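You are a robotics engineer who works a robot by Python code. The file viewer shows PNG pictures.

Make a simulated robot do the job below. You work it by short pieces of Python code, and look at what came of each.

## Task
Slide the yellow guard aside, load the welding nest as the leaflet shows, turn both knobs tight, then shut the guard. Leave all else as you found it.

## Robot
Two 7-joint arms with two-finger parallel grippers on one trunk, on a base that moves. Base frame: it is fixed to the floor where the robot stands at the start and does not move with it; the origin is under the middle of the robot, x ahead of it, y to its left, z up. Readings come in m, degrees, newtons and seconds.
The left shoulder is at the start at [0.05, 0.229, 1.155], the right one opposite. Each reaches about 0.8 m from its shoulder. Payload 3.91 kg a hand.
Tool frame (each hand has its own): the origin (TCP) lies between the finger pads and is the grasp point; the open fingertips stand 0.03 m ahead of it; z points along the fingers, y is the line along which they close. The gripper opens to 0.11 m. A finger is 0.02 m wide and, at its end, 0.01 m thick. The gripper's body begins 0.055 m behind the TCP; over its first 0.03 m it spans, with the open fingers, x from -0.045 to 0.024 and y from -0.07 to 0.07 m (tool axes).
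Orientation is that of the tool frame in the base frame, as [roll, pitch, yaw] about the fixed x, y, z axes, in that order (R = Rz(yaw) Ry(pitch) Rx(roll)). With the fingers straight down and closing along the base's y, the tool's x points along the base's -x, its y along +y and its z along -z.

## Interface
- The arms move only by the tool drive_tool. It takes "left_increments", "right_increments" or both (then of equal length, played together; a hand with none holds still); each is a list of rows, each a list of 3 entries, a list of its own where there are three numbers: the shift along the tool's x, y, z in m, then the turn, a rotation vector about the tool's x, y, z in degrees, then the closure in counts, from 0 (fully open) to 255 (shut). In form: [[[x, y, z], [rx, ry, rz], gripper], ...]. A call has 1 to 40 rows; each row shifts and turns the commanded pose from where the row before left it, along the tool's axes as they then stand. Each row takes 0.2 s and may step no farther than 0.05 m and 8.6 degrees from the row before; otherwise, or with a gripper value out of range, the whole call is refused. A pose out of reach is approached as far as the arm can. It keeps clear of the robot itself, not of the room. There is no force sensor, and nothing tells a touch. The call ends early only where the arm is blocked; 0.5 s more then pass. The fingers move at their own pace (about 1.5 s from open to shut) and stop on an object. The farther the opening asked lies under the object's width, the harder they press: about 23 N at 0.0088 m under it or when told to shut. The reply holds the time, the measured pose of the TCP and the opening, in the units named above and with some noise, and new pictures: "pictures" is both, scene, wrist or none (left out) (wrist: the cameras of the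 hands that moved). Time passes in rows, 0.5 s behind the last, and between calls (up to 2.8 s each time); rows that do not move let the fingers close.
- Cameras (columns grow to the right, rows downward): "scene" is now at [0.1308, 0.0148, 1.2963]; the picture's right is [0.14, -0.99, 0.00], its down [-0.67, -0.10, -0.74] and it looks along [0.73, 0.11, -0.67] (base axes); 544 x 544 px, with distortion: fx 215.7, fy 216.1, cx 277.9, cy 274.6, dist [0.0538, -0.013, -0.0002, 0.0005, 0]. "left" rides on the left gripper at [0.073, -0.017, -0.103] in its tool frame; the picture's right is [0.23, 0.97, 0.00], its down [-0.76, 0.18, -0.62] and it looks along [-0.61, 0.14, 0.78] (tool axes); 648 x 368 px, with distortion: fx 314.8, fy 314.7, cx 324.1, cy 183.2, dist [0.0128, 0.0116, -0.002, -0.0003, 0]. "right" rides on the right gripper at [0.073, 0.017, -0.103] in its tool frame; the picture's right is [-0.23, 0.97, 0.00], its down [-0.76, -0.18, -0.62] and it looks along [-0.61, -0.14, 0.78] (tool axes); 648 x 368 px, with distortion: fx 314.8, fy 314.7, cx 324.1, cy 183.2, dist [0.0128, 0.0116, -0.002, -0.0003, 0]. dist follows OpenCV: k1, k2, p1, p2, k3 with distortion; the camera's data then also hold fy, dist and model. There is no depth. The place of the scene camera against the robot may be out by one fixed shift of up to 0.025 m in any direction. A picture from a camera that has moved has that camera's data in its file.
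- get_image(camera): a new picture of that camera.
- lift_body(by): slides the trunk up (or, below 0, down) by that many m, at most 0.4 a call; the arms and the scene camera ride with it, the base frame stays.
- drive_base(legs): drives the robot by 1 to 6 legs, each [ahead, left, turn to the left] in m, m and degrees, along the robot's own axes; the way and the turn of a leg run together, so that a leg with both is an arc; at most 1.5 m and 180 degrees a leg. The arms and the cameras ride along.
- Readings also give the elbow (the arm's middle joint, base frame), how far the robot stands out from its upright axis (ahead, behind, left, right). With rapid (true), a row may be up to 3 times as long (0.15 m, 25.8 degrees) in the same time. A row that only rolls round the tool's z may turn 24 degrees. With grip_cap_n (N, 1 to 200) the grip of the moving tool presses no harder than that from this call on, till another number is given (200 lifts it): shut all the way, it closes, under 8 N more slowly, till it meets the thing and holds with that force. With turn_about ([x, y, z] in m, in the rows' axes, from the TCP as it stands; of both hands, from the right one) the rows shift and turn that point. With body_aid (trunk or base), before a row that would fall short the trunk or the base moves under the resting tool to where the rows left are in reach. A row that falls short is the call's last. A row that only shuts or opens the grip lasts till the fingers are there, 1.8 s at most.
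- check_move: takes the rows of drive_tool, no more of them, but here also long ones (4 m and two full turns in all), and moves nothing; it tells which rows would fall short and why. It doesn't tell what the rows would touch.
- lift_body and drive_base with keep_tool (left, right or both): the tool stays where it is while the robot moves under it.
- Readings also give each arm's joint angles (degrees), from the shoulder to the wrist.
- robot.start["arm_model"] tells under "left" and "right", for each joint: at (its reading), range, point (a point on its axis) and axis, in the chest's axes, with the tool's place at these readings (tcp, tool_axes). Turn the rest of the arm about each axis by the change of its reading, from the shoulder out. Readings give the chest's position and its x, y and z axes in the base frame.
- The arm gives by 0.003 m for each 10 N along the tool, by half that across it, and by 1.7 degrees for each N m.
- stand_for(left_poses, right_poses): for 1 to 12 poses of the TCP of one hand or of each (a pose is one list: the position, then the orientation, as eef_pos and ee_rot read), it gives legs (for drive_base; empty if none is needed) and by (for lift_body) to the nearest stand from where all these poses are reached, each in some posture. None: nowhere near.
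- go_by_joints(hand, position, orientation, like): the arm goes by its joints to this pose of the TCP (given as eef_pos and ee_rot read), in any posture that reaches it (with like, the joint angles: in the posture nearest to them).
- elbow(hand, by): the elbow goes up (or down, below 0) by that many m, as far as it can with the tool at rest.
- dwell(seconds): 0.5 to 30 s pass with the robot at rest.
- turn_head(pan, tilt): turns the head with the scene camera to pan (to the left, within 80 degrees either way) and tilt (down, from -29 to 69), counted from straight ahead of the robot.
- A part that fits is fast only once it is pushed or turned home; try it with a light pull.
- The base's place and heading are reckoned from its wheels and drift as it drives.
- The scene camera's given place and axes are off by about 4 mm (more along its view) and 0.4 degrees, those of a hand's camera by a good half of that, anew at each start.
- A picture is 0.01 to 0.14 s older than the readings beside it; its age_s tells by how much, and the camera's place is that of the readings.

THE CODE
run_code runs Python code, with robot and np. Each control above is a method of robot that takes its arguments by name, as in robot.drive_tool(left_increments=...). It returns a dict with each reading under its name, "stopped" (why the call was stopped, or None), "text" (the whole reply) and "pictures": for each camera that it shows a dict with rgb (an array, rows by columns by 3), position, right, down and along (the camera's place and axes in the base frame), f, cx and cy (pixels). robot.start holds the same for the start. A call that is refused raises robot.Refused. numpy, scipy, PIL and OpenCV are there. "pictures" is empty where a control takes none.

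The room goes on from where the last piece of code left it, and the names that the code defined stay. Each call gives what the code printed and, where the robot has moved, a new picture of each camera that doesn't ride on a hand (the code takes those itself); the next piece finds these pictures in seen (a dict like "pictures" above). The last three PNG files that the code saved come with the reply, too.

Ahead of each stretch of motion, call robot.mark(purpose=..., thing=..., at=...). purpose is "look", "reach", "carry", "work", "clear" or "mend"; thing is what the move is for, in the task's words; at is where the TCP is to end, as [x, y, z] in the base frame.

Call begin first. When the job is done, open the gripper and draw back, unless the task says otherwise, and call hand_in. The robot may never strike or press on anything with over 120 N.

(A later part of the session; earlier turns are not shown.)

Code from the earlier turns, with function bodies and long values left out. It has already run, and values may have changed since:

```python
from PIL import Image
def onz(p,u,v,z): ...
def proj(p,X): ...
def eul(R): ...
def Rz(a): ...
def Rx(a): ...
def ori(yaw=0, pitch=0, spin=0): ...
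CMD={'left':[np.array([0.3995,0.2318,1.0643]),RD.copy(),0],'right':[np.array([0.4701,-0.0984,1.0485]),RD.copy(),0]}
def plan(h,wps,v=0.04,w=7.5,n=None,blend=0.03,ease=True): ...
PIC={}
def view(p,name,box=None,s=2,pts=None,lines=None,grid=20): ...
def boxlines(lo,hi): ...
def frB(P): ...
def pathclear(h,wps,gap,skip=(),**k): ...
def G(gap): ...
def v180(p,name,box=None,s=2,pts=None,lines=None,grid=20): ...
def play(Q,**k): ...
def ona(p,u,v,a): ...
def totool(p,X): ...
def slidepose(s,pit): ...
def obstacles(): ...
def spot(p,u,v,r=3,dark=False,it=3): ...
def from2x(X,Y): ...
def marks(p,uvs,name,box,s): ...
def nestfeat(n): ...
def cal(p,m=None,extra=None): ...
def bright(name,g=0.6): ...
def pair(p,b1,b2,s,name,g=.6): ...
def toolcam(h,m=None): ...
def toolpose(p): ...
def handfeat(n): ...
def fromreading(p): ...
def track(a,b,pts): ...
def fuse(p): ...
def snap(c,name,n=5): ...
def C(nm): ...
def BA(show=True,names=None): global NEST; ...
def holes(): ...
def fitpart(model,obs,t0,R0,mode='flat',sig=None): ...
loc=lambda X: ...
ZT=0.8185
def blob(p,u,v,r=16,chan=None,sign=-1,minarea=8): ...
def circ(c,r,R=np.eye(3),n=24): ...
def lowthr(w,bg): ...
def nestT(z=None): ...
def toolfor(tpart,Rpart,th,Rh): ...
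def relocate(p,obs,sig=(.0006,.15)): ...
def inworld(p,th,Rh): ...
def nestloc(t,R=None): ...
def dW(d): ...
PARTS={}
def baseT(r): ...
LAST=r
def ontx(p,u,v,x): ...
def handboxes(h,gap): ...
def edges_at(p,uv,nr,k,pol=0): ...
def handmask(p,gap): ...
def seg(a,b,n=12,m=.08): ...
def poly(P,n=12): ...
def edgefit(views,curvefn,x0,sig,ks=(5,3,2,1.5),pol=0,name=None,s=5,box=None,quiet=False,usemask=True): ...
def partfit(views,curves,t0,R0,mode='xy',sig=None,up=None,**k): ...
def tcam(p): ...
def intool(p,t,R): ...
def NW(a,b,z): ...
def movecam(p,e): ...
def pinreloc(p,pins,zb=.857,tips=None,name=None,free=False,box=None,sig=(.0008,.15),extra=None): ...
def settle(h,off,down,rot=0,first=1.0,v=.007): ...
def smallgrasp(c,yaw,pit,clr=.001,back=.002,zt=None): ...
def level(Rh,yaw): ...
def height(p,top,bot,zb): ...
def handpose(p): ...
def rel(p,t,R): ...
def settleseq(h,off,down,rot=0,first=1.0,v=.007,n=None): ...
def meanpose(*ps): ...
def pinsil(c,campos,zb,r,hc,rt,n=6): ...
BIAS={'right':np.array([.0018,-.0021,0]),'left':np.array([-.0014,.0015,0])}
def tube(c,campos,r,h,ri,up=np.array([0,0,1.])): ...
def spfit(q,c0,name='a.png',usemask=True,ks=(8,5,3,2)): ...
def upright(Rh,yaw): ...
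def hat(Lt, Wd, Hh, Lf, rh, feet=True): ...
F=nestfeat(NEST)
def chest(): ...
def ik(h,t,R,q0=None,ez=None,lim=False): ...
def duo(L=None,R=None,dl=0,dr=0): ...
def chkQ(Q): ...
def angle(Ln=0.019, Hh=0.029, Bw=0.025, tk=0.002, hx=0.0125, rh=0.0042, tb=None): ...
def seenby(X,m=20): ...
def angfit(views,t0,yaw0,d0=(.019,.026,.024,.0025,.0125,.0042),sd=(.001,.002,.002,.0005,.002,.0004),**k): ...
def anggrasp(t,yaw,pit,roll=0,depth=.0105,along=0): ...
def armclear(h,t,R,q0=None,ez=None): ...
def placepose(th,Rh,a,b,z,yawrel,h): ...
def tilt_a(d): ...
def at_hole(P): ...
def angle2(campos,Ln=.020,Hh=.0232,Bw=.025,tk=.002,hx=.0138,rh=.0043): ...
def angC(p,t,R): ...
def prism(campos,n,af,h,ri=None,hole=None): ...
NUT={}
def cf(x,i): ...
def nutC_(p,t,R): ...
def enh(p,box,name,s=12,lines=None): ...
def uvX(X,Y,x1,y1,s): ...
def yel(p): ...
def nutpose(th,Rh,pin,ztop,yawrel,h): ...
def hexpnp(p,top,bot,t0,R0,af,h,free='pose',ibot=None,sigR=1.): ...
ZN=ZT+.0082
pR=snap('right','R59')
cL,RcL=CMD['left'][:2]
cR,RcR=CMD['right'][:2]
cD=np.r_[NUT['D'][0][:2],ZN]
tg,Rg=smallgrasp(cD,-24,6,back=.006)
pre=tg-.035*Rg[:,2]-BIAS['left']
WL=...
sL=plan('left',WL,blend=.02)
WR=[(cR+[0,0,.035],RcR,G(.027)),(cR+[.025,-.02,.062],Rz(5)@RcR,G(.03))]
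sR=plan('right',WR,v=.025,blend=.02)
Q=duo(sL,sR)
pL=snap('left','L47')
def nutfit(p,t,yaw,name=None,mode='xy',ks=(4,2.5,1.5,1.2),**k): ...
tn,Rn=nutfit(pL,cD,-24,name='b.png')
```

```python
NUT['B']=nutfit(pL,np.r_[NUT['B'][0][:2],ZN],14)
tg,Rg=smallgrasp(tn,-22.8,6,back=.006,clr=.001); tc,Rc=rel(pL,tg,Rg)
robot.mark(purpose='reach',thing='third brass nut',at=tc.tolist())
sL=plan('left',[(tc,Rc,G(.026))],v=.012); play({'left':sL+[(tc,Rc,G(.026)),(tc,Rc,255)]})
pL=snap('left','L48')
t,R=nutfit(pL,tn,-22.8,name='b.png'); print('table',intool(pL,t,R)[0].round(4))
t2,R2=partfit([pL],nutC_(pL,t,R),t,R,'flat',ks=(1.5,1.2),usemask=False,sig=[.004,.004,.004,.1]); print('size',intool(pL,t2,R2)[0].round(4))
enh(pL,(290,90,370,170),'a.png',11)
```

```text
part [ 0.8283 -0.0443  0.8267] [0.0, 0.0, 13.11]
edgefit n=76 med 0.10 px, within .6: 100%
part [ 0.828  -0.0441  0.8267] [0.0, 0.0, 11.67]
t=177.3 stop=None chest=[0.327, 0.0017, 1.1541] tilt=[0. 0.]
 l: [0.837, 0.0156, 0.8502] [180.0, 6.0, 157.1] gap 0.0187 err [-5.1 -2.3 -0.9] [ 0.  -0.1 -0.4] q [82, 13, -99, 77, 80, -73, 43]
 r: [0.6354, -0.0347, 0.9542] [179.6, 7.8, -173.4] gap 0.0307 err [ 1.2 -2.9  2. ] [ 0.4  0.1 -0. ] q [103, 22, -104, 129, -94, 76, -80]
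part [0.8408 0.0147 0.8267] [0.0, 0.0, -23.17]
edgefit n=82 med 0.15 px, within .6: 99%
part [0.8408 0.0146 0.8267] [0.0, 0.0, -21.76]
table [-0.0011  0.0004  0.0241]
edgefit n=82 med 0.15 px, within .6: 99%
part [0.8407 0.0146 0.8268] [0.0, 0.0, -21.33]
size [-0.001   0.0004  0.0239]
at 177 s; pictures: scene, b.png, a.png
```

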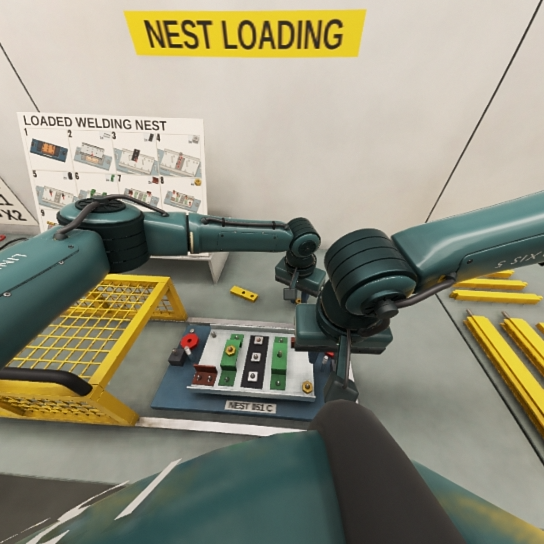

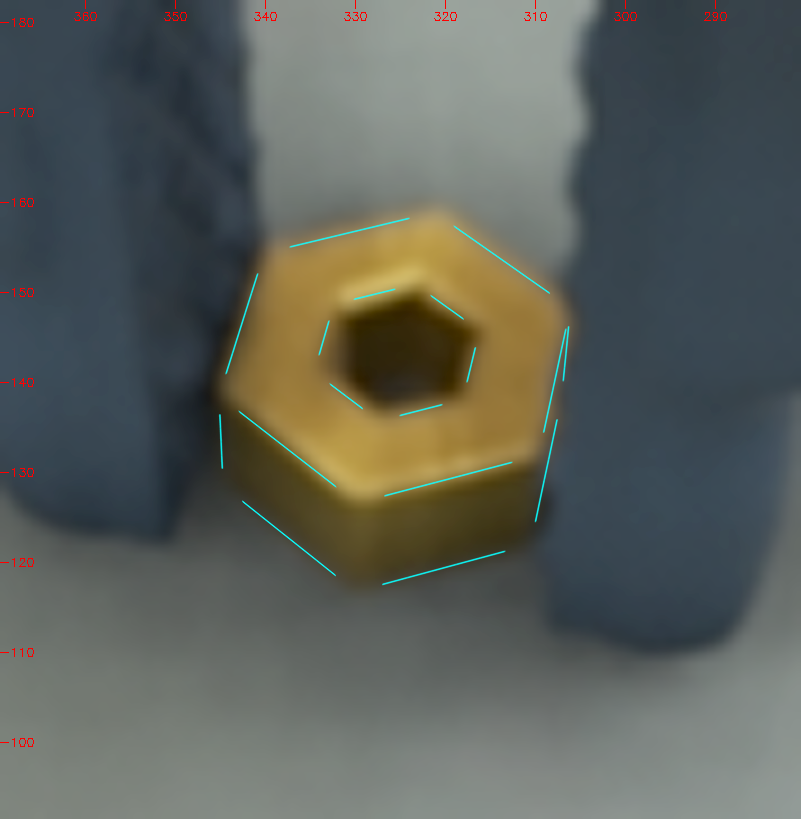

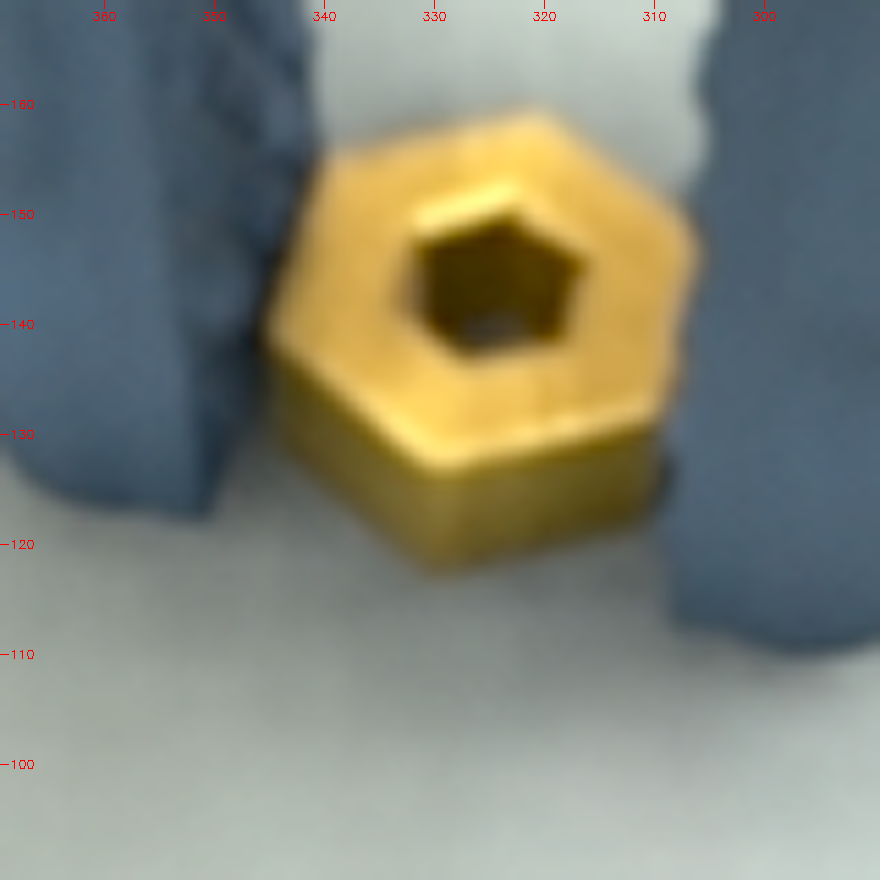

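```python
top=[uvX(X,Y,370,170,11) for X,Y in [(320,160),(540,105),(708,232),(660,412),(440,472),(262,328)]]; bot=[uvX(X,Y,370,170,11) for X,Y in [(440,578),(645,522)]]
t3,R3=hexpnp(pL,top,bot,t,R,.017,.008,'flat'); print(intool(pL,t3,R3)[0].round(4))
thL,RhL=intool(pL,(t+t2)/2,R)
BIAS['left']=np.array([-.0028,.0005,0]); BIAS['right']=np.array([.002,-.0008,0])
tw,Rw=nutpose(thL,RhL,'NL',.8736+.0082+.0045,0,'left')
cL,RcL=CMD['left'][:2]; cR,RcR=CMD['right'][:2]
WL=[(cL+[-.003,.004,.04],RcL,255),(np.array([.77,.11,.94]),Rz(-10)@Rw,255),(tw+[.006,-.004,.032],Rw,255),(tw,Rw,255)]
cB=NUT['B'][0]; tgR,RgR=smallgrasp(cB,12.5,6,back=.006); preR=tgR-.035*RgR[:,2]-BIAS['right']
WR=[(np.array([.76,-.05,.945]),RgR,G(.03)),(preR+[-.012,0,.02],RgR,G(.03)),(preR,RgR,G(.03))]
sL=plan('left',WL,blend=.02); sR=plan('right',WR,blend=.02); Q=duo(sL,sR,0,3); chkQ(Q); print(pathclear('left',WL,.018,skip=('nest',)))
```

```text
flat [0.8392 0.0148 0.8292] [0.0, 0.0, -22.56] 0.017 0.0081 rms 0.34
[ 0.0002 -0.      0.0214]
10 rows: every row is in reach
[(11.1, 0, 'tip-1', 'table'), (11.1, 0, 'tip1', 'table'), (30.2, 16, 'rail', 'guard'), (37.1, 16, 'house', 'guard'), (37.8, 0, 'fin1', 'table')]
at 177 s; pictures: scene
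```

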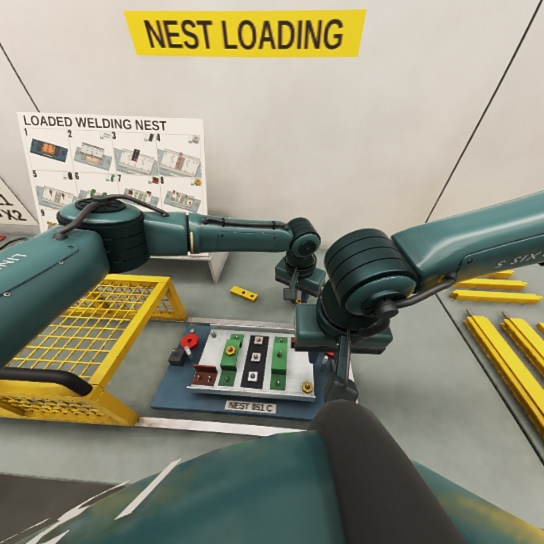

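```python
thL=np.array([-.0009,.0003,.0237])
robot.mark(purpose='carry',thing='third brass nut',at=tw.tolist())
play(Q)
pR=snap('right','R60'); pL=snap('left','L49')
tq=tcam(pL); t,R=partfit([tq],nutC_(tq,thL,RhL),thL,RhL,'full',up=True,usemask=False,sig=[.001,.001,.001,.03,.03,.05],ks=(2,1.5,1.2)); print((t-thL)*1000)
q=pinreloc(pL,{'NL':.857,'HLB':.86,'TL':.89,'C0':.868,'CB':.868,'AL1':.86,'AL2':.86},name='a.png',box=(90,0,480,240))
print('left',nestloc(*inworld(q,thL,RhL)),nestloc(*inworld(q,t,R)))
tn,Rn=nutfit(pR,cB,12.5,name='b.png')
```

```text
t=179.9 stop=None chest=[0.3253, 0.0018, 1.1569] tilt=[0. 0.]
 l: [0.6869, 0.1893, 0.9101] [-179.8, 6.1, -177.7] gap 0.0187 err [-1.1  1.   0. ] [-0.2 -0.2 -0.4] q [87, 54, -99, 129, 76, -80, 78]
 r: [0.8226, -0.0469, 0.8851] [180.0, 6.0, -167.7] gap 0.0307 err [ 2.5 -2.3 -0.1] [ 0.   0.  -0.2] q [91, 19, -107, 88, -93, 70, -123]
edgefit n=82 med 0.15 px, within .6: 99%
part [-0.0013  0.0005  0.0244] [-178.92, -6.06, 178.85]
[-0.42264936  0.16846748  0.74557357]
edgefit n=52 med 0.24 px, within .6: 85%
cam shift [ 0.33 -5.6   0.46] [ 0.02  2.15 -0.04]
left (array([45.27, 98.47, 33.39]), array([1.25, 0.25, 1.13])) (array([45.76, 98.65, 32.69]), array([2.2 , 0.37, 1.16]))
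part [ 0.8276 -0.0439  0.8267] [0.0, 0.0, 12.09]
edgefit n=82 med 0.14 px, within .6: 99%
part [ 0.8275 -0.044   0.8267] [0.0, 0.0, 11.35]
at 180 s; pictures: scene, a.png, b.png
```

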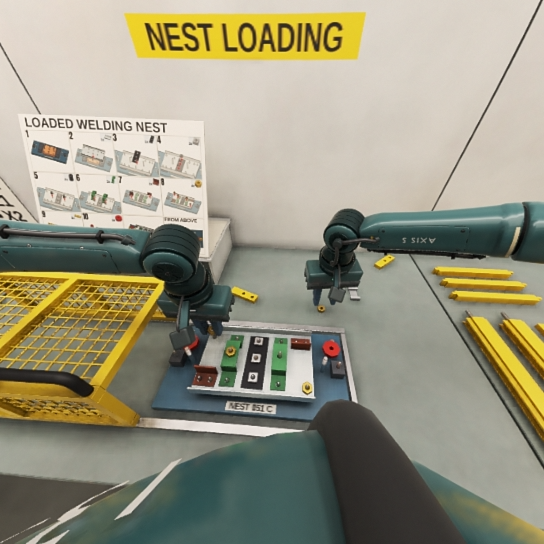

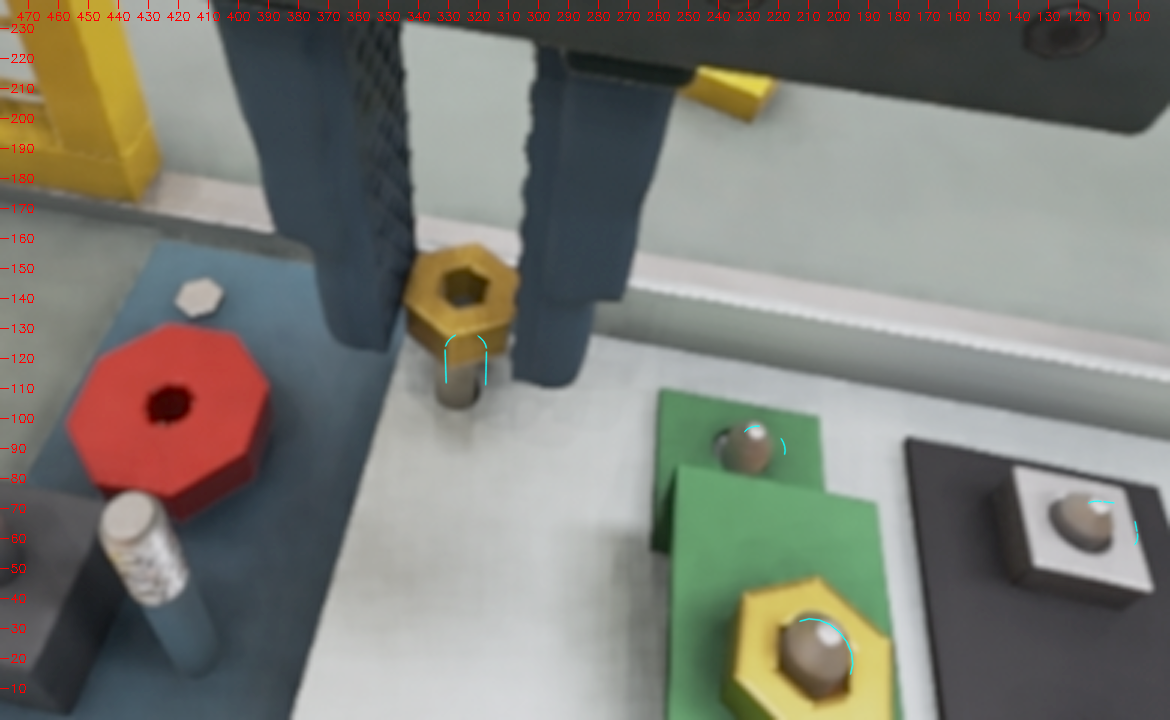

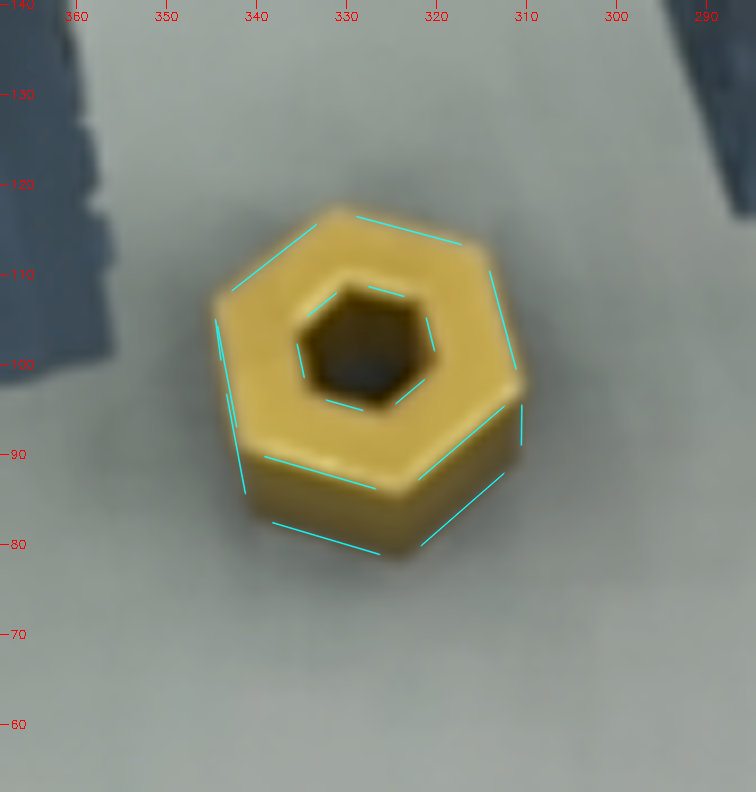

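```python
print(LAST['left_elbow'])
ob={k:spot(pL,*uv) for k,uv in dict(HLB=(228,96),TL=(203.5,28),CB=(113.5,70.5)).items()}
print(ob,{k:proj(pL,F[k])[0].round(1) for k in ob})
```

```text
[0.574, 0.468, 1.1438]
{'HLB': (np.float64(227.37), np.float64(95.44)), 'TL': (np.float64(202.87), np.float64(27.42)), 'CB': (np.float64(112.76), np.float64(70.67))} {'HLB': array([224.4,  94. ]), 'TL': array([198.5,  24.6]), 'CB': array([108.1,  69.1])}
at 180 s; pictures: none, as the robot has not moved
```

```python
q0=relocate(pL,ob,sig=(.0015,.2))
q=pinreloc(q0,{'NL':.857,'HLB':.86,'TL':.89,'CB':.868},name='a.png',box=(90,0,400,180))
for k in(q0,q): print('left',nestloc(*inworld(k,thL,RhL)),nestloc(*inworld(k,t,R))[0])
print(proj(q,np.r_[F['NL'][:2],.8565]))
```

```text
reloc [-0.8 -0.9  0.7] [ 0.03 -0.12 -0.08] res [-0.1 -0.1  0.1 -0.  -0.1  0.1]
edgefit n=60 med 0.11 px, within .6: 97%
cam shift [-0.02 -0.18 -0.48] [ 0.01 -0.01 -0.01]
left (array([45.74, 97.42, 33.65]), array([-0.37, -0.12, -0.43])) [46.24 97.57 32.95]
left (array([45.68, 97.22, 33.15]), array([-0.38, -0.11, -0.43])) [46.19 97.37 32.45]
[[328.16261628 109.29878706]]
at 180 s; pictures: a.png
```

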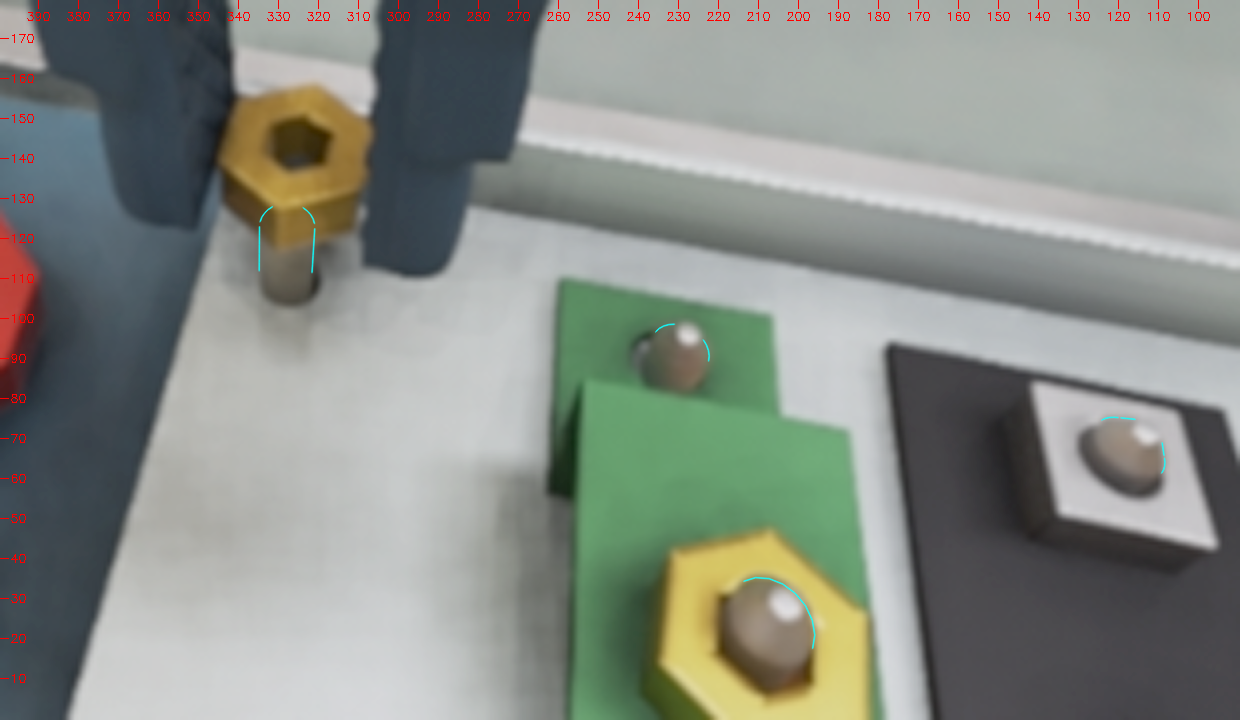

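```python
sL=settleseq('left',[.9,-.7],21.0,n=7,first=.5)
tgR,RgR=smallgrasp(tn,11.6,6,back=.006,clr=.001); tc,Rc=rel(pR,tgR,RgR)
sR=plan('right',[(tc,Rc,G(.026))],v=.012,n=7)
robot.mark(purpose='carry',thing='third brass nut',at=sL[-1][0].tolist())
play(duo(sL,sR))
pL=snap('left','L50'); pR=snap('right','R61')
enh(pL,(285,95,370,180),'a.png',10); print('left',nestloc(*inworld(pL,thL,RhL)))
tn,Rn=nutfit(pR,tn,11.6,name='b.png'); print(intool(pR,tn,Rn)[0].round(4))
```

```text
t=181.8 stop=None chest=[0.3266, 0.0012, 1.1578] tilt=[0.01 0.  ]
 l: [0.6863, 0.1908, 0.8904] [-179.8, 6.1, -177.8] gap 0.0187 err [-0.8  1.9  1.3] [-0.2 -0.2 -0.5] q [85, 54, -102, 128, 72, -78, 79]
 r: [0.8266, -0.044, 0.851] [179.8, 5.9, -168.1] gap 0.0266 err [ 2.7 -1.6  0.4] [0.2 0.2 0.1] q [88, 17, -109, 84, -95, 67, -123]
left (array([45.74, 99.72, 13.05]), array([-0.2 , -0.23, -0.48]))
part [ 0.8274 -0.0444  0.8267] [0.0, 0.0, 11.31]
edgefit n=82 med 0.19 px, within .6: 99%
part [ 0.8275 -0.0444  0.8267] [0.0, 0.0, 11.11]
[ 0.0016 -0.0009  0.0237]
at 182 s; pictures: scene, a.png, b.png
```

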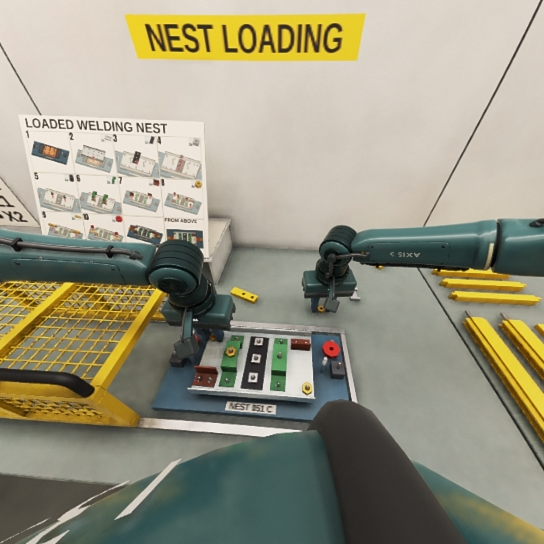

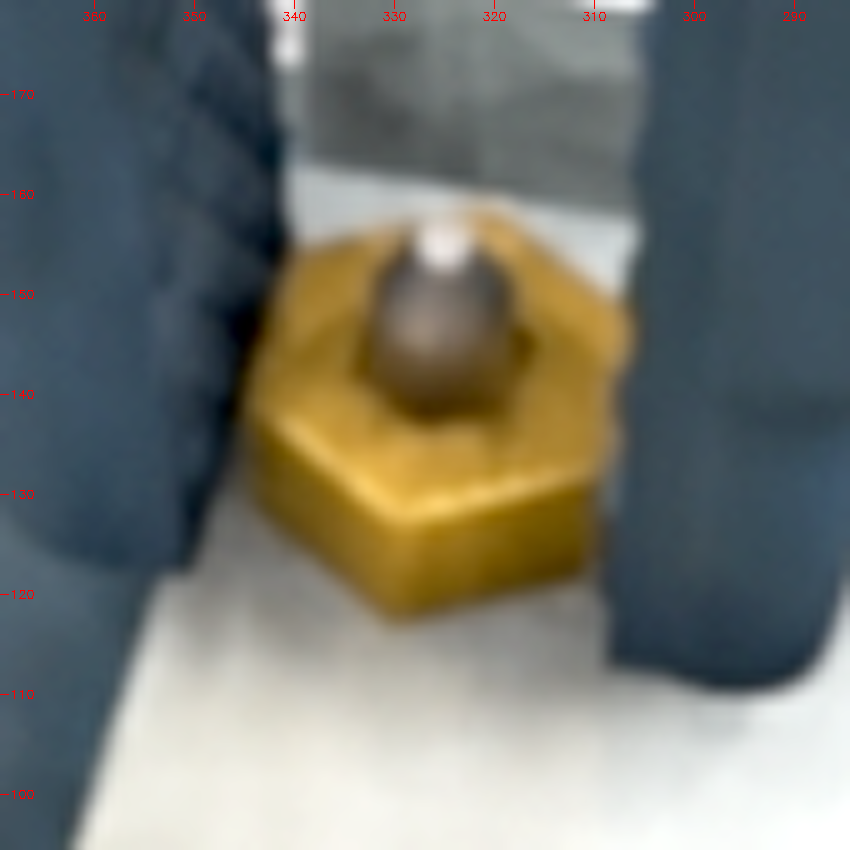

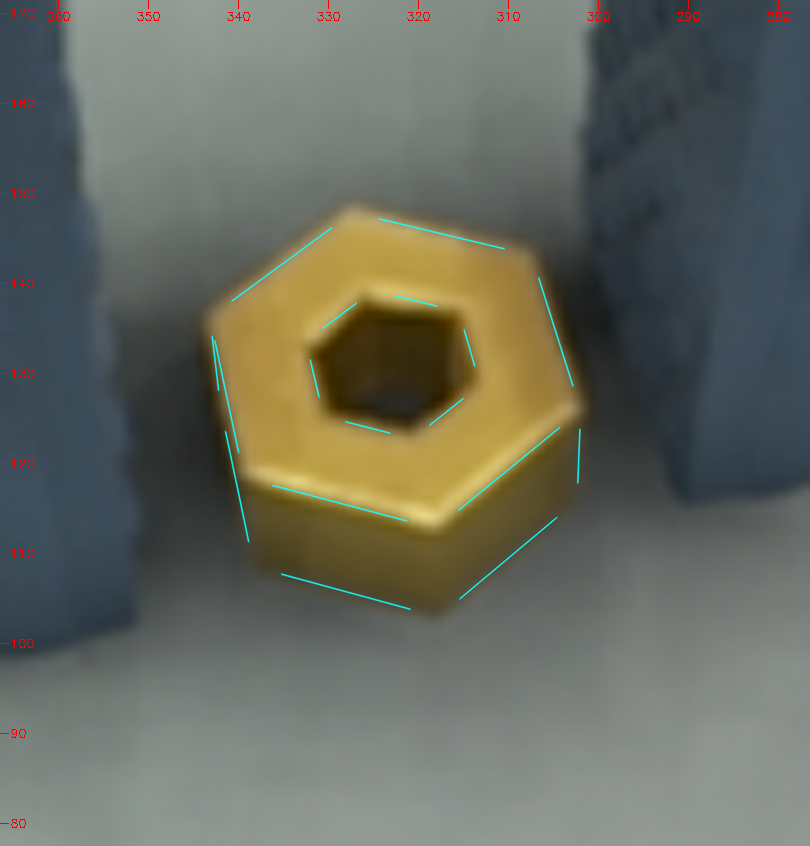

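```python
robot.mark(purpose='reach',thing='last brass nut',at=CMD['right'][0].tolist())
play({'left':[(CMD['left'][0],CMD['left'][1],G(.027))],'right':[(CMD['right'][0],CMD['right'][1],255)]})
pR=snap('right','R62'); pL=snap('left','L51')
t,R=nutfit(pR,tn,11.2); t2,R2=partfit([pR],nutC_(pR,t,R),t,R,'flat',ks=(1.5,1.2),usemask=False,sig=[.004,.004,.004,.1],name='b.png'); print(intool(pR,t,R)[0].round(4),intool(pR,t2,R2)[0].round(4))
thR,RhR=intool(pR,(t+t2)/2,R)
v180(pL,'a.png',(150,0,520,240),3)
print('yelB',[s for s in seenby(PARTS['yelB'],10) if s[3]<.36]); print('yelA',[s for s in seenby(PARTS['yelA'],10) if s[3]<.45])
for k in('SL','SR'): print(k,[s for s in seenby(F[k],10) if s[3]<.24])
v180(C('L29'),'c.png',(540,80,648,200),7,grid=10)
```

```text
t=182.4 stop=None chest=[0.3264, 0.0011, 1.1578] tilt=[-0.01 -0.01]
 l: [0.6852, 0.1899, 0.8902] [-179.7, 5.8, -177.8] gap 0.0279 err [-1.9  1.   1.1] [-0.3  0.1 -0.6] q [85, 54, -102, 128, 72, -78, 79]
 r: [0.8263, -0.0441, 0.8511] [179.8, 5.9, -168.1] gap 0.0183 err [ 2.4 -1.7  0.5] [0.2 0.2 0.1] q [88, 17, -109, 84, -95, 67, -123]
part [ 0.8271 -0.0437  0.8267] [0.0, 0.0, 13.41]
edgefit n=82 med 0.18 px, within .6: 98%
part [ 0.8271 -0.0438  0.8267] [0.0, 0.0, 11.98]
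edgefit n=82 med 0.11 px, within .6: 94%
part [ 0.8265 -0.0438  0.8276] [0.0, 0.0, 11.39]
[ 0.0015 -0.0002  0.0238] [ 0.002  -0.0001  0.0228]
yelB [('L6', 346, 188, 0.34), ('L7', 352, 217, 0.3), ('R27', 417, 127, 0.33), ('R28', 419, 147, 0.32), ('R29', 417, 147, 0.32), ('R36', 562, 119, 0.33), ('R37', 596, 155, 0.3), ('R40', 634, 89, 0.34), ('R48', 343, 189, 0.25), ('R49', 337, 223, 0.22), ('R50', 337, 223, 0.22), ('L40', 129, 66, 0.33), ('L41', 127, 81, 0.33), ('L42', 138, 58, 0.34), ('L43', 138, 58, 0.34), ('L49', 262, 229, 0.3)]
yelA [('R18', 243, 224, 0.34), ('R24', 299, 173, 0.28), ('R25', 299, 196, 0.25), ('R26', 298, 195, 0.25), ('R42', 14, 167, 0.3)]
SL [('R32', 604, 132, 0.2), ('L33', 424, 50, 0.14), ('L34', 428, 77, 0.12), ('L35', 429, 77, 0.12), ('L40', 374, 155, 0.23), ('L41', 372, 176, 0.23), ('L44', 450, 228, 0.18), ('L49', 436, 59, 0.13), ('L50', 445, 87, 0.11), ('L51', 447, 90, 0.12)]
SR [('R10', 586, 81, 0.19), ('R21', 63, 188, 0.2), ('R22', 43, 218, 0.2), ('R23', 37, 219, 0.2), ('R32', 117, 219, 0.23), ('R40', 243, 192, 0.22), ('R45', 344, 175, 0.23), ('R46', 348, 204, 0.22), ('R47', 349, 206, 0.22), ('R51', 291, 197, 0.19), ('R52', 287, 212, 0.18), ('R53', 290, 217, 0.18), ('R57', 282, 213, 0.18)]
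at 182 s; pictures: scene, b.png, a.png, c.png
```

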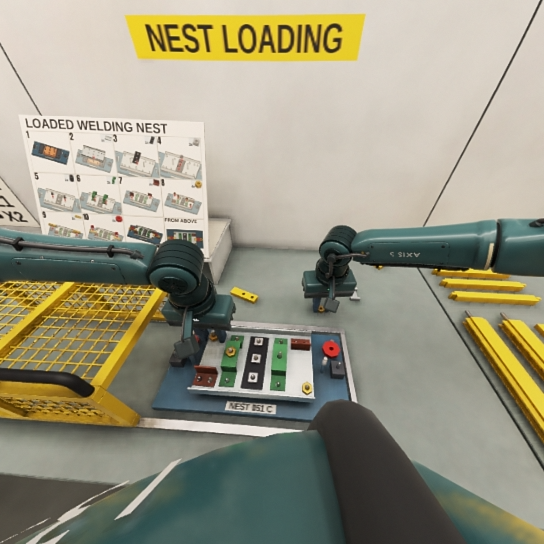

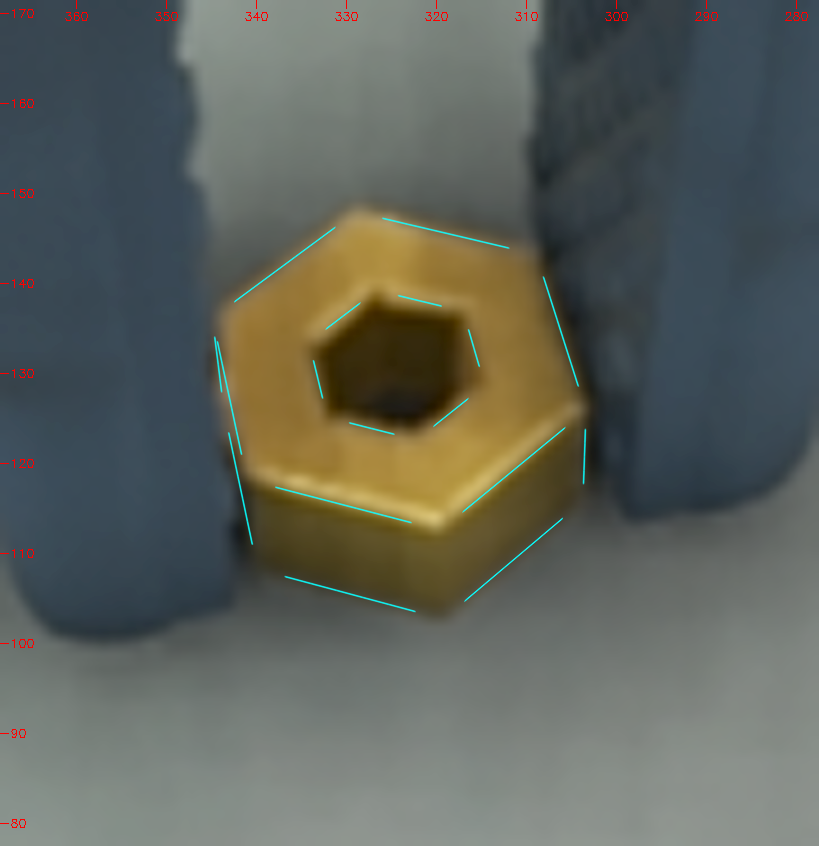

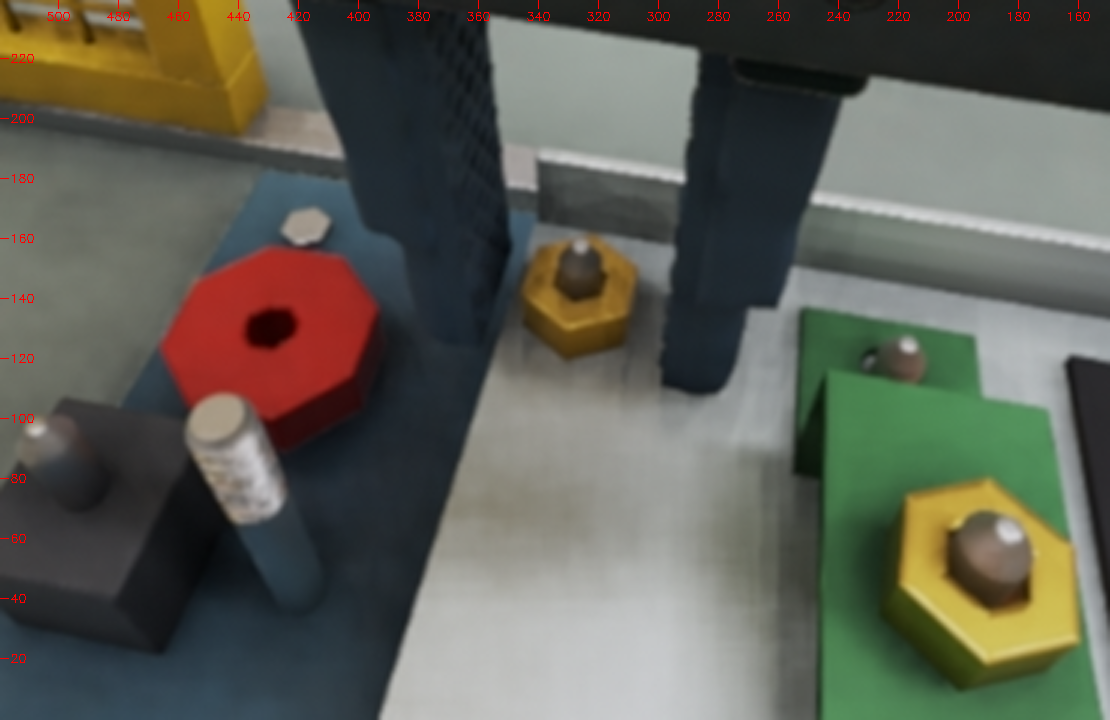

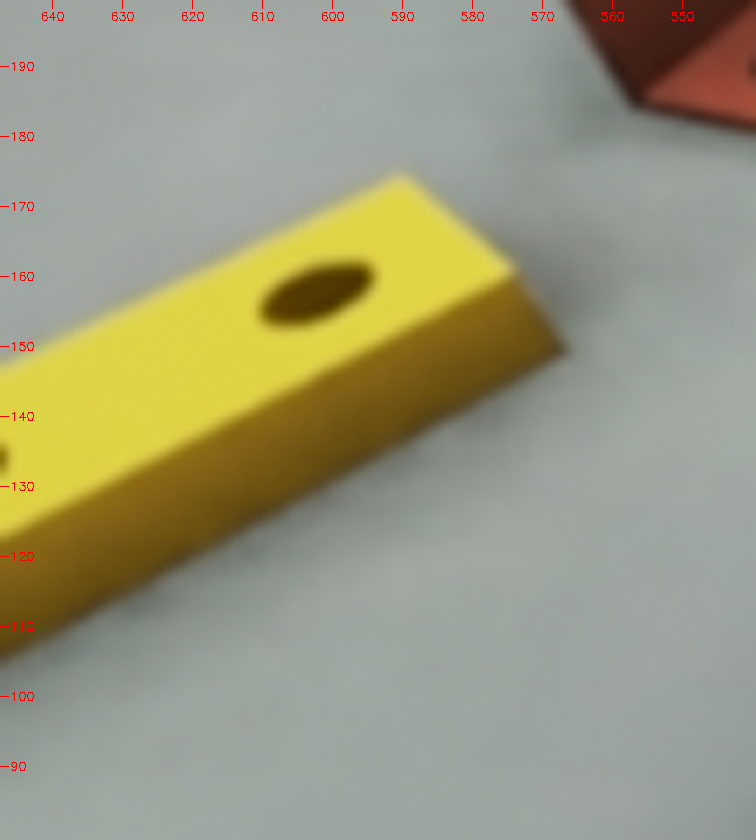

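```python
def tiles(items,name,half=26,s=6,cols=4):
    ims=[]
    for p,uv,pts in items:
        u,v=int(round(uv[0])),int(round(uv[1])); x0,y0=max(0,min(u-half,648-2*half)),max(0,v-half)
        v180(p,'t.png',(x0,y0,x0+2*half,y0+2*half),s,pts=pts,grid=10); ims.append(np.array(Image.open('t.png')))
    while len(ims)%cols: ims.append(ims[0]*0)
    Image.fromarray(np.vstack([np.hstack(ims[i:i+cols]) for i in range(0,len(ims),cols)])).save(name)
tiles([(C(k),proj(C(k),F[f])[0],[F[f]]) for f,ks in(('SL',('L33','L44','L49','L51')),('EL',('L40','L41','L50','L51')),('SR',('R10','R22','R40','R45'))) for k in ks],'a.png')
v180(C('R28'),'b.png',(370,110,470,180),10,grid=10); v180(C('R25'),'c.png',(240,140,360,240),8,grid=10)
```

```text
at 182 s; pictures: a.png, b.png, c.png
```

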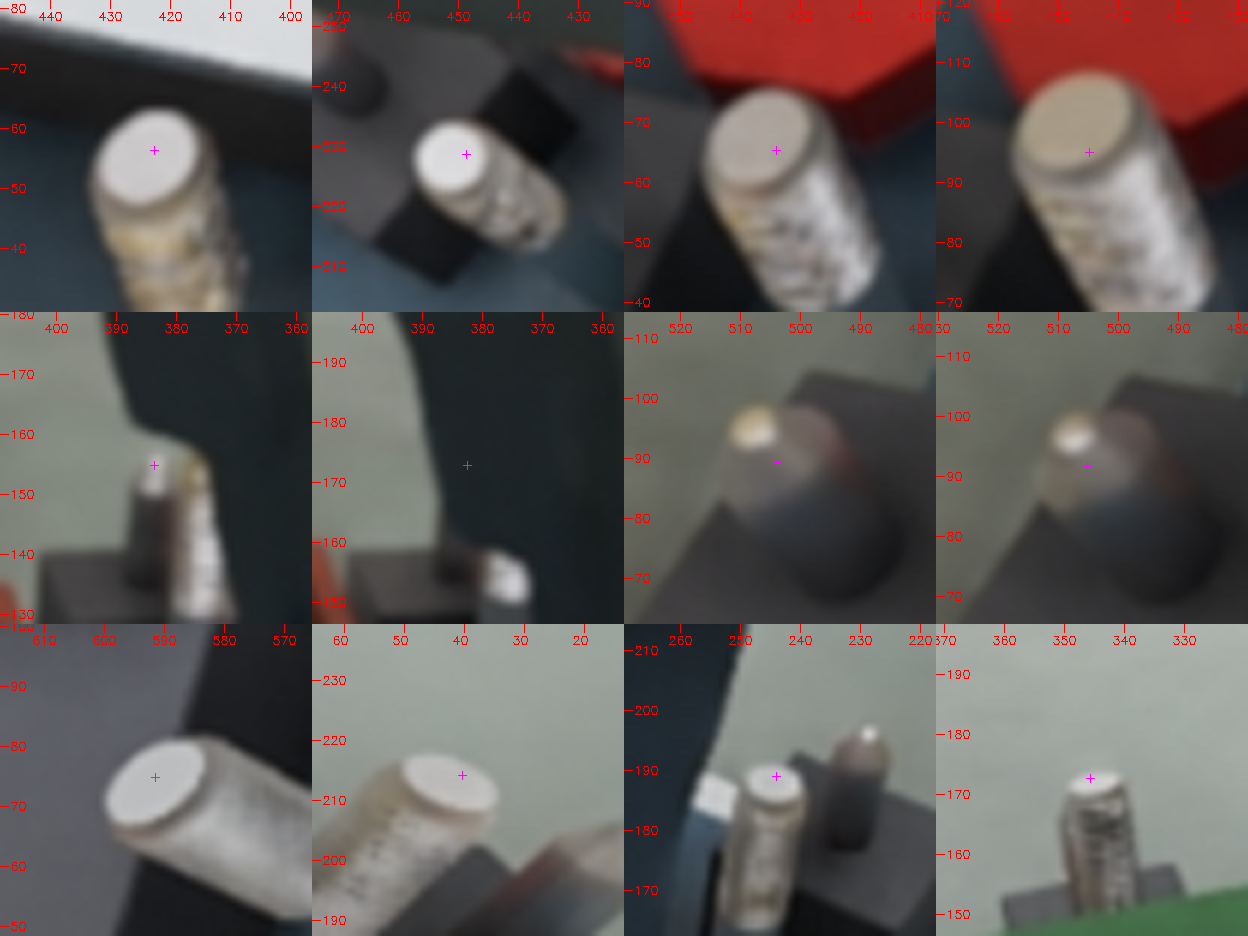

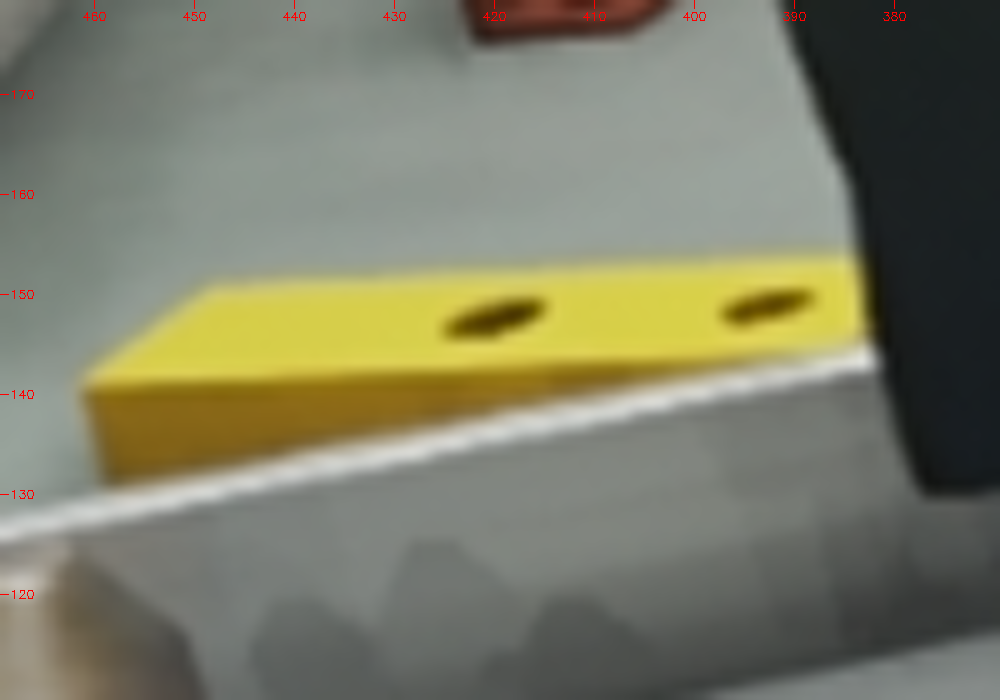

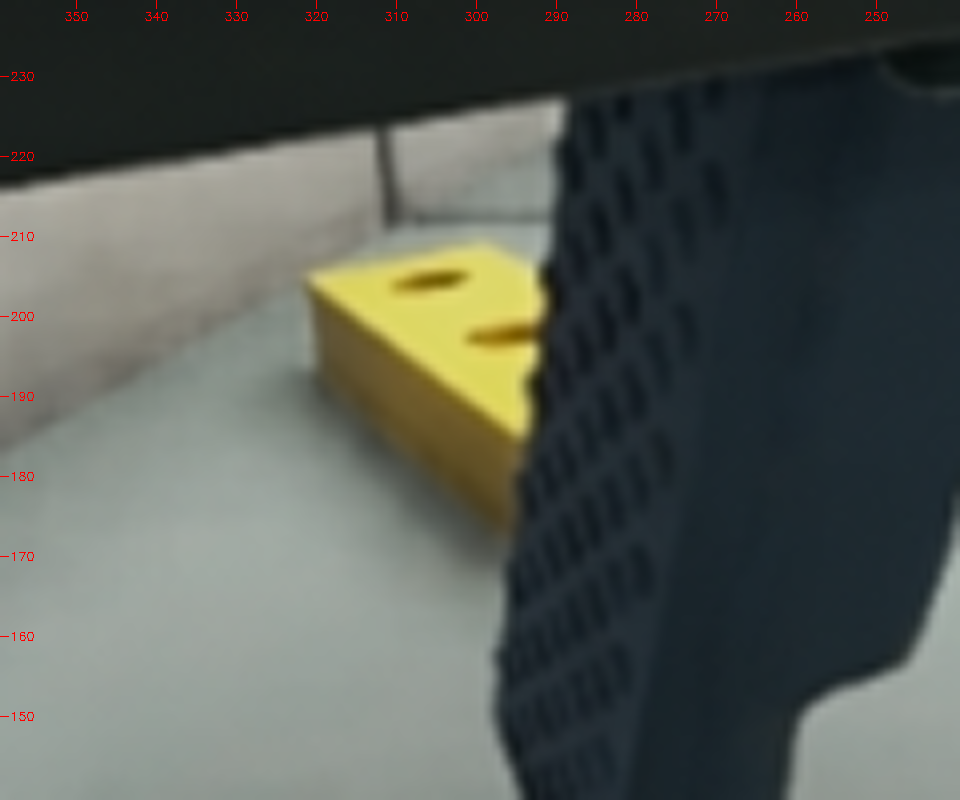

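```python
def boxvis(cp,lo,hi,n=10):
    """visible outline edges of a box whose top is seen"""
    V=np.array([(hi[0],hi[1]),(lo[0],hi[1]),(lo[0],lo[1]),(hi[0],lo[1])]); N=np.array([(0,1),(-1,0),(0,-1),(1,0)]); c=[]
    vis=[(cp[:2]-V[i])@N[i]>0 for i in range(4)]
    for i in range(4):
        a,b=V[i],V[(i+1)%4]; m=n*2 if i%2==0 else n
        c.append(seg((*a,hi[2]),(*b,hi[2]),m))
        if vis[i]: c.append(seg((*a,lo[2]),(*b,lo[2]),m))
        if vis[i]!=vis[i-1]: c.append(seg((*a,hi[2]),(*a,lo[2]),5,.2))
    return c
def strap(cp,L0=.038,L1=.040,W=.011,T=.010,e=.028,r0=.0047,r1=.004):
    return boxvis(cp,(-L0,-W,-T),(L1,W,0))+[circ([0,0,0],r0,n=20),circ([e,0,0],r1,n=20)]
p=C('R28'); z=ZT+.010
for nm,uv in dict(mid=(420,147.7),end=(392.6,149),c0=(461,141.3),c1=(448,151)).items(): print(nm,onz(p,*uv,z).round(4))
p=C('L29')
for nm,uv in dict(end=(602.2,157.6),c2=(590,175),c3=(573.7,161)).items(): print(nm,onz(p,*uv,z).round(4))
print(height(p,(573.7,161),(566,149.5),ZT))
```

```text
mid [0.851  0.1713 0.8285]
end [0.8419 0.1441 0.8285]
c0 [0.8528 0.2104 0.8285]
c1 [0.8747 0.2037 0.8285]
end [0.8386 0.142  0.8285]
c2 [0.846  0.1266 0.8285]
c3 [0.8243 0.134  0.8285]
(array([-0.0001, -0.0002,  0.0114]), array([0.8227, 0.135 , 0.8185]))
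at 182 s; pictures: none, as the robot has not moved
```

```python
V=[C('L29'),C('R28'),C('L7'),C('L6'),C('R48')]; t0=np.array([.8495,.1705,ZT+.011]); y0=-108.5
d0=np.array([.0375,.0405,.0115,.011,.0283,.0047,.004])
def cf(x,i):
    R=Rz(y0+x[7]); t=t0+x[8+3*i:11+3*i]+[0,0,x[3]]
    return [c@R.T+t for c in strap((np.array(V[i]['position'])-t0)@Rz(y0),*(d0+x[:7]))]
x=edgefit([yel(v) for v in V],cf,np.zeros(8+15),[.002,.002,.001,.001,.0003,.0005,.0005,2]+[.002,.002,.0005]*5,ks=(5,3,2,1.5),name='a.png'); print(((d0+x[:7])*1000).round(2),x[7],(x[8:]*1000).round(1))
v180(V[2],'b.png',(290,170,420,260),7,lines=cf(x,2),grid=10)
SD=d0+x[:7]; tYB=t0+x[8:].reshape(5,3).mean(0); yYB=y0+x[7]; print(tYB)
p=C('Sx1'); 
```

```text
edgefit n=342 med 0.14 px, within .6: 89%
[38.51 40.45 11.98 10.32 28.28  4.38  3.65] 0.34392404670381543 [-2.7 -1.3  0.   1.1  0.2  0.  -5.9 -0.5  0.  -3.1 -2.4  0.2 -5.1  1.5
 -0. ]
[0.84637398 0.16999374 0.82955428]
at 182 s; pictures: a.png, b.png
```

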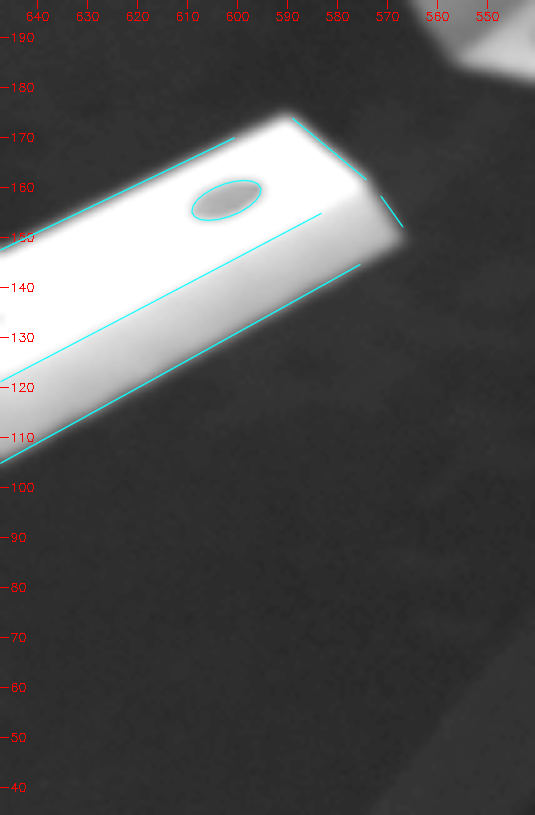

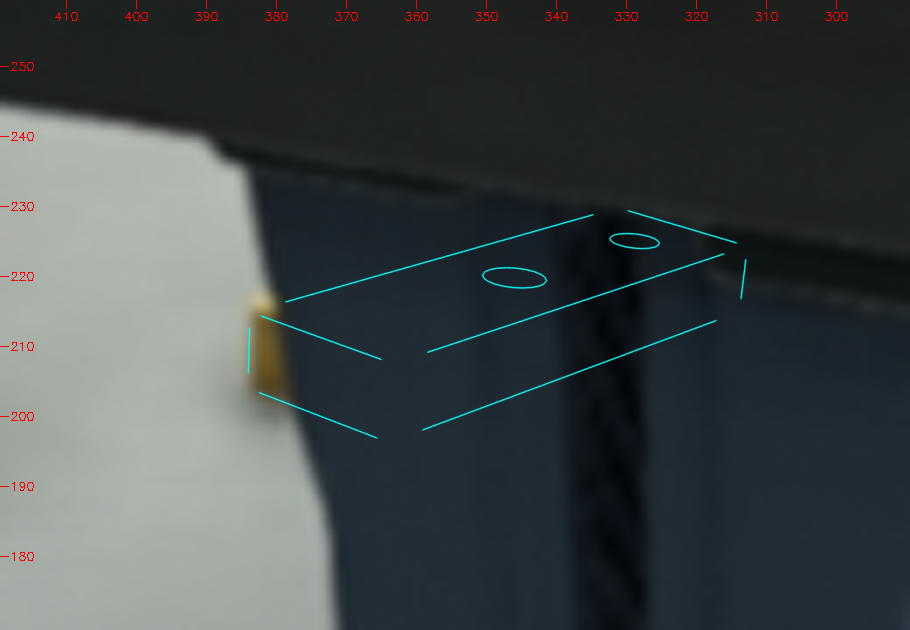

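```python
p=snap('scene','Sx2',n=8); O=obstacles()
view(p,'a.png',(0,240,260,460),4,lines=[frB(np.array(l)) for k in('guard',) for l in boxlines(*O[k])])
print([ (k,PIC[k]['r']['clock'],PIC[k]['r']['head pan, tilt'],PIC[k]['r']['robot x, y, heading']) for k in PIC if k[0]=='S'])
view(C('S13'),'b.png',(0,230,260,440),4,lines=[frB(np.array(l)) for k in('guard','rail_f','rail_b') for l in boxlines(*O[k])])
view(C('S5'),'c.png',(0,230,400,440),3,lines=[frB(np.array(l)) for k in('rail_f','rail_b') for l in boxlines(*O[k])])
```

```text
[('S5', 8.9, [8.3, 42.4], [0.2467, 0.0029, 0.2]), ('S6', 11.2, [8.3, 42.4], [0.2467, 0.0029, 0.2]), ('S7', 39.8, [8.3, 42.4], [0.2467, 0.0029, 0.2]), ('S8', 43.0, [8.3, 42.4], [0.2467, 0.0029, 0.2]), ('S9', 43.9, [8.3, 42.4], [0.2467, 0.0028, 0.2]), ('S10', 46.6, [8.3, 42.4], [0.2467, 0.0029, 0.2]), ('S11', 54.1, [8.3, 42.4], [0.2467, 0.0029, 0.2]), ('S12', 65.5, [8.3, 42.4], [0.2467, 0.0029, 0.2]), ('S13', 69.9, [8.3, 42.4], [0.2467, 0.0029, 0.2]), ('S14', 72.4, [8.3, 42.4], [0.2467, 0.0029, 0.2]), ('S15', 76.5, [8.3, 42.4], [0.2467, 0.0029, 0.2]), ('S16', 77.8, [8.3, 42.4], [0.3245, -0.0049, 0.2]), ('S17', 96.6, [8.3, 42.4], [0.3249, -0.0049, 0.2]), ('S18', 102.2, [8.3, 42.4], [0.3249, -0.0049, 0.2]), ('S19', 113.5, [8.3, 42.4], [0.3249, -0.0049, 0.2]), ('Sx1', 137.3, [8.3, 42.4], [0.3249, -0.0049, 0.2]), ('Sx2', 182.4, [8.3, 42.4], [0.3249, -0.0049, 0.2])]
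at 182 s; pictures: a.png, b.png, c.png
```

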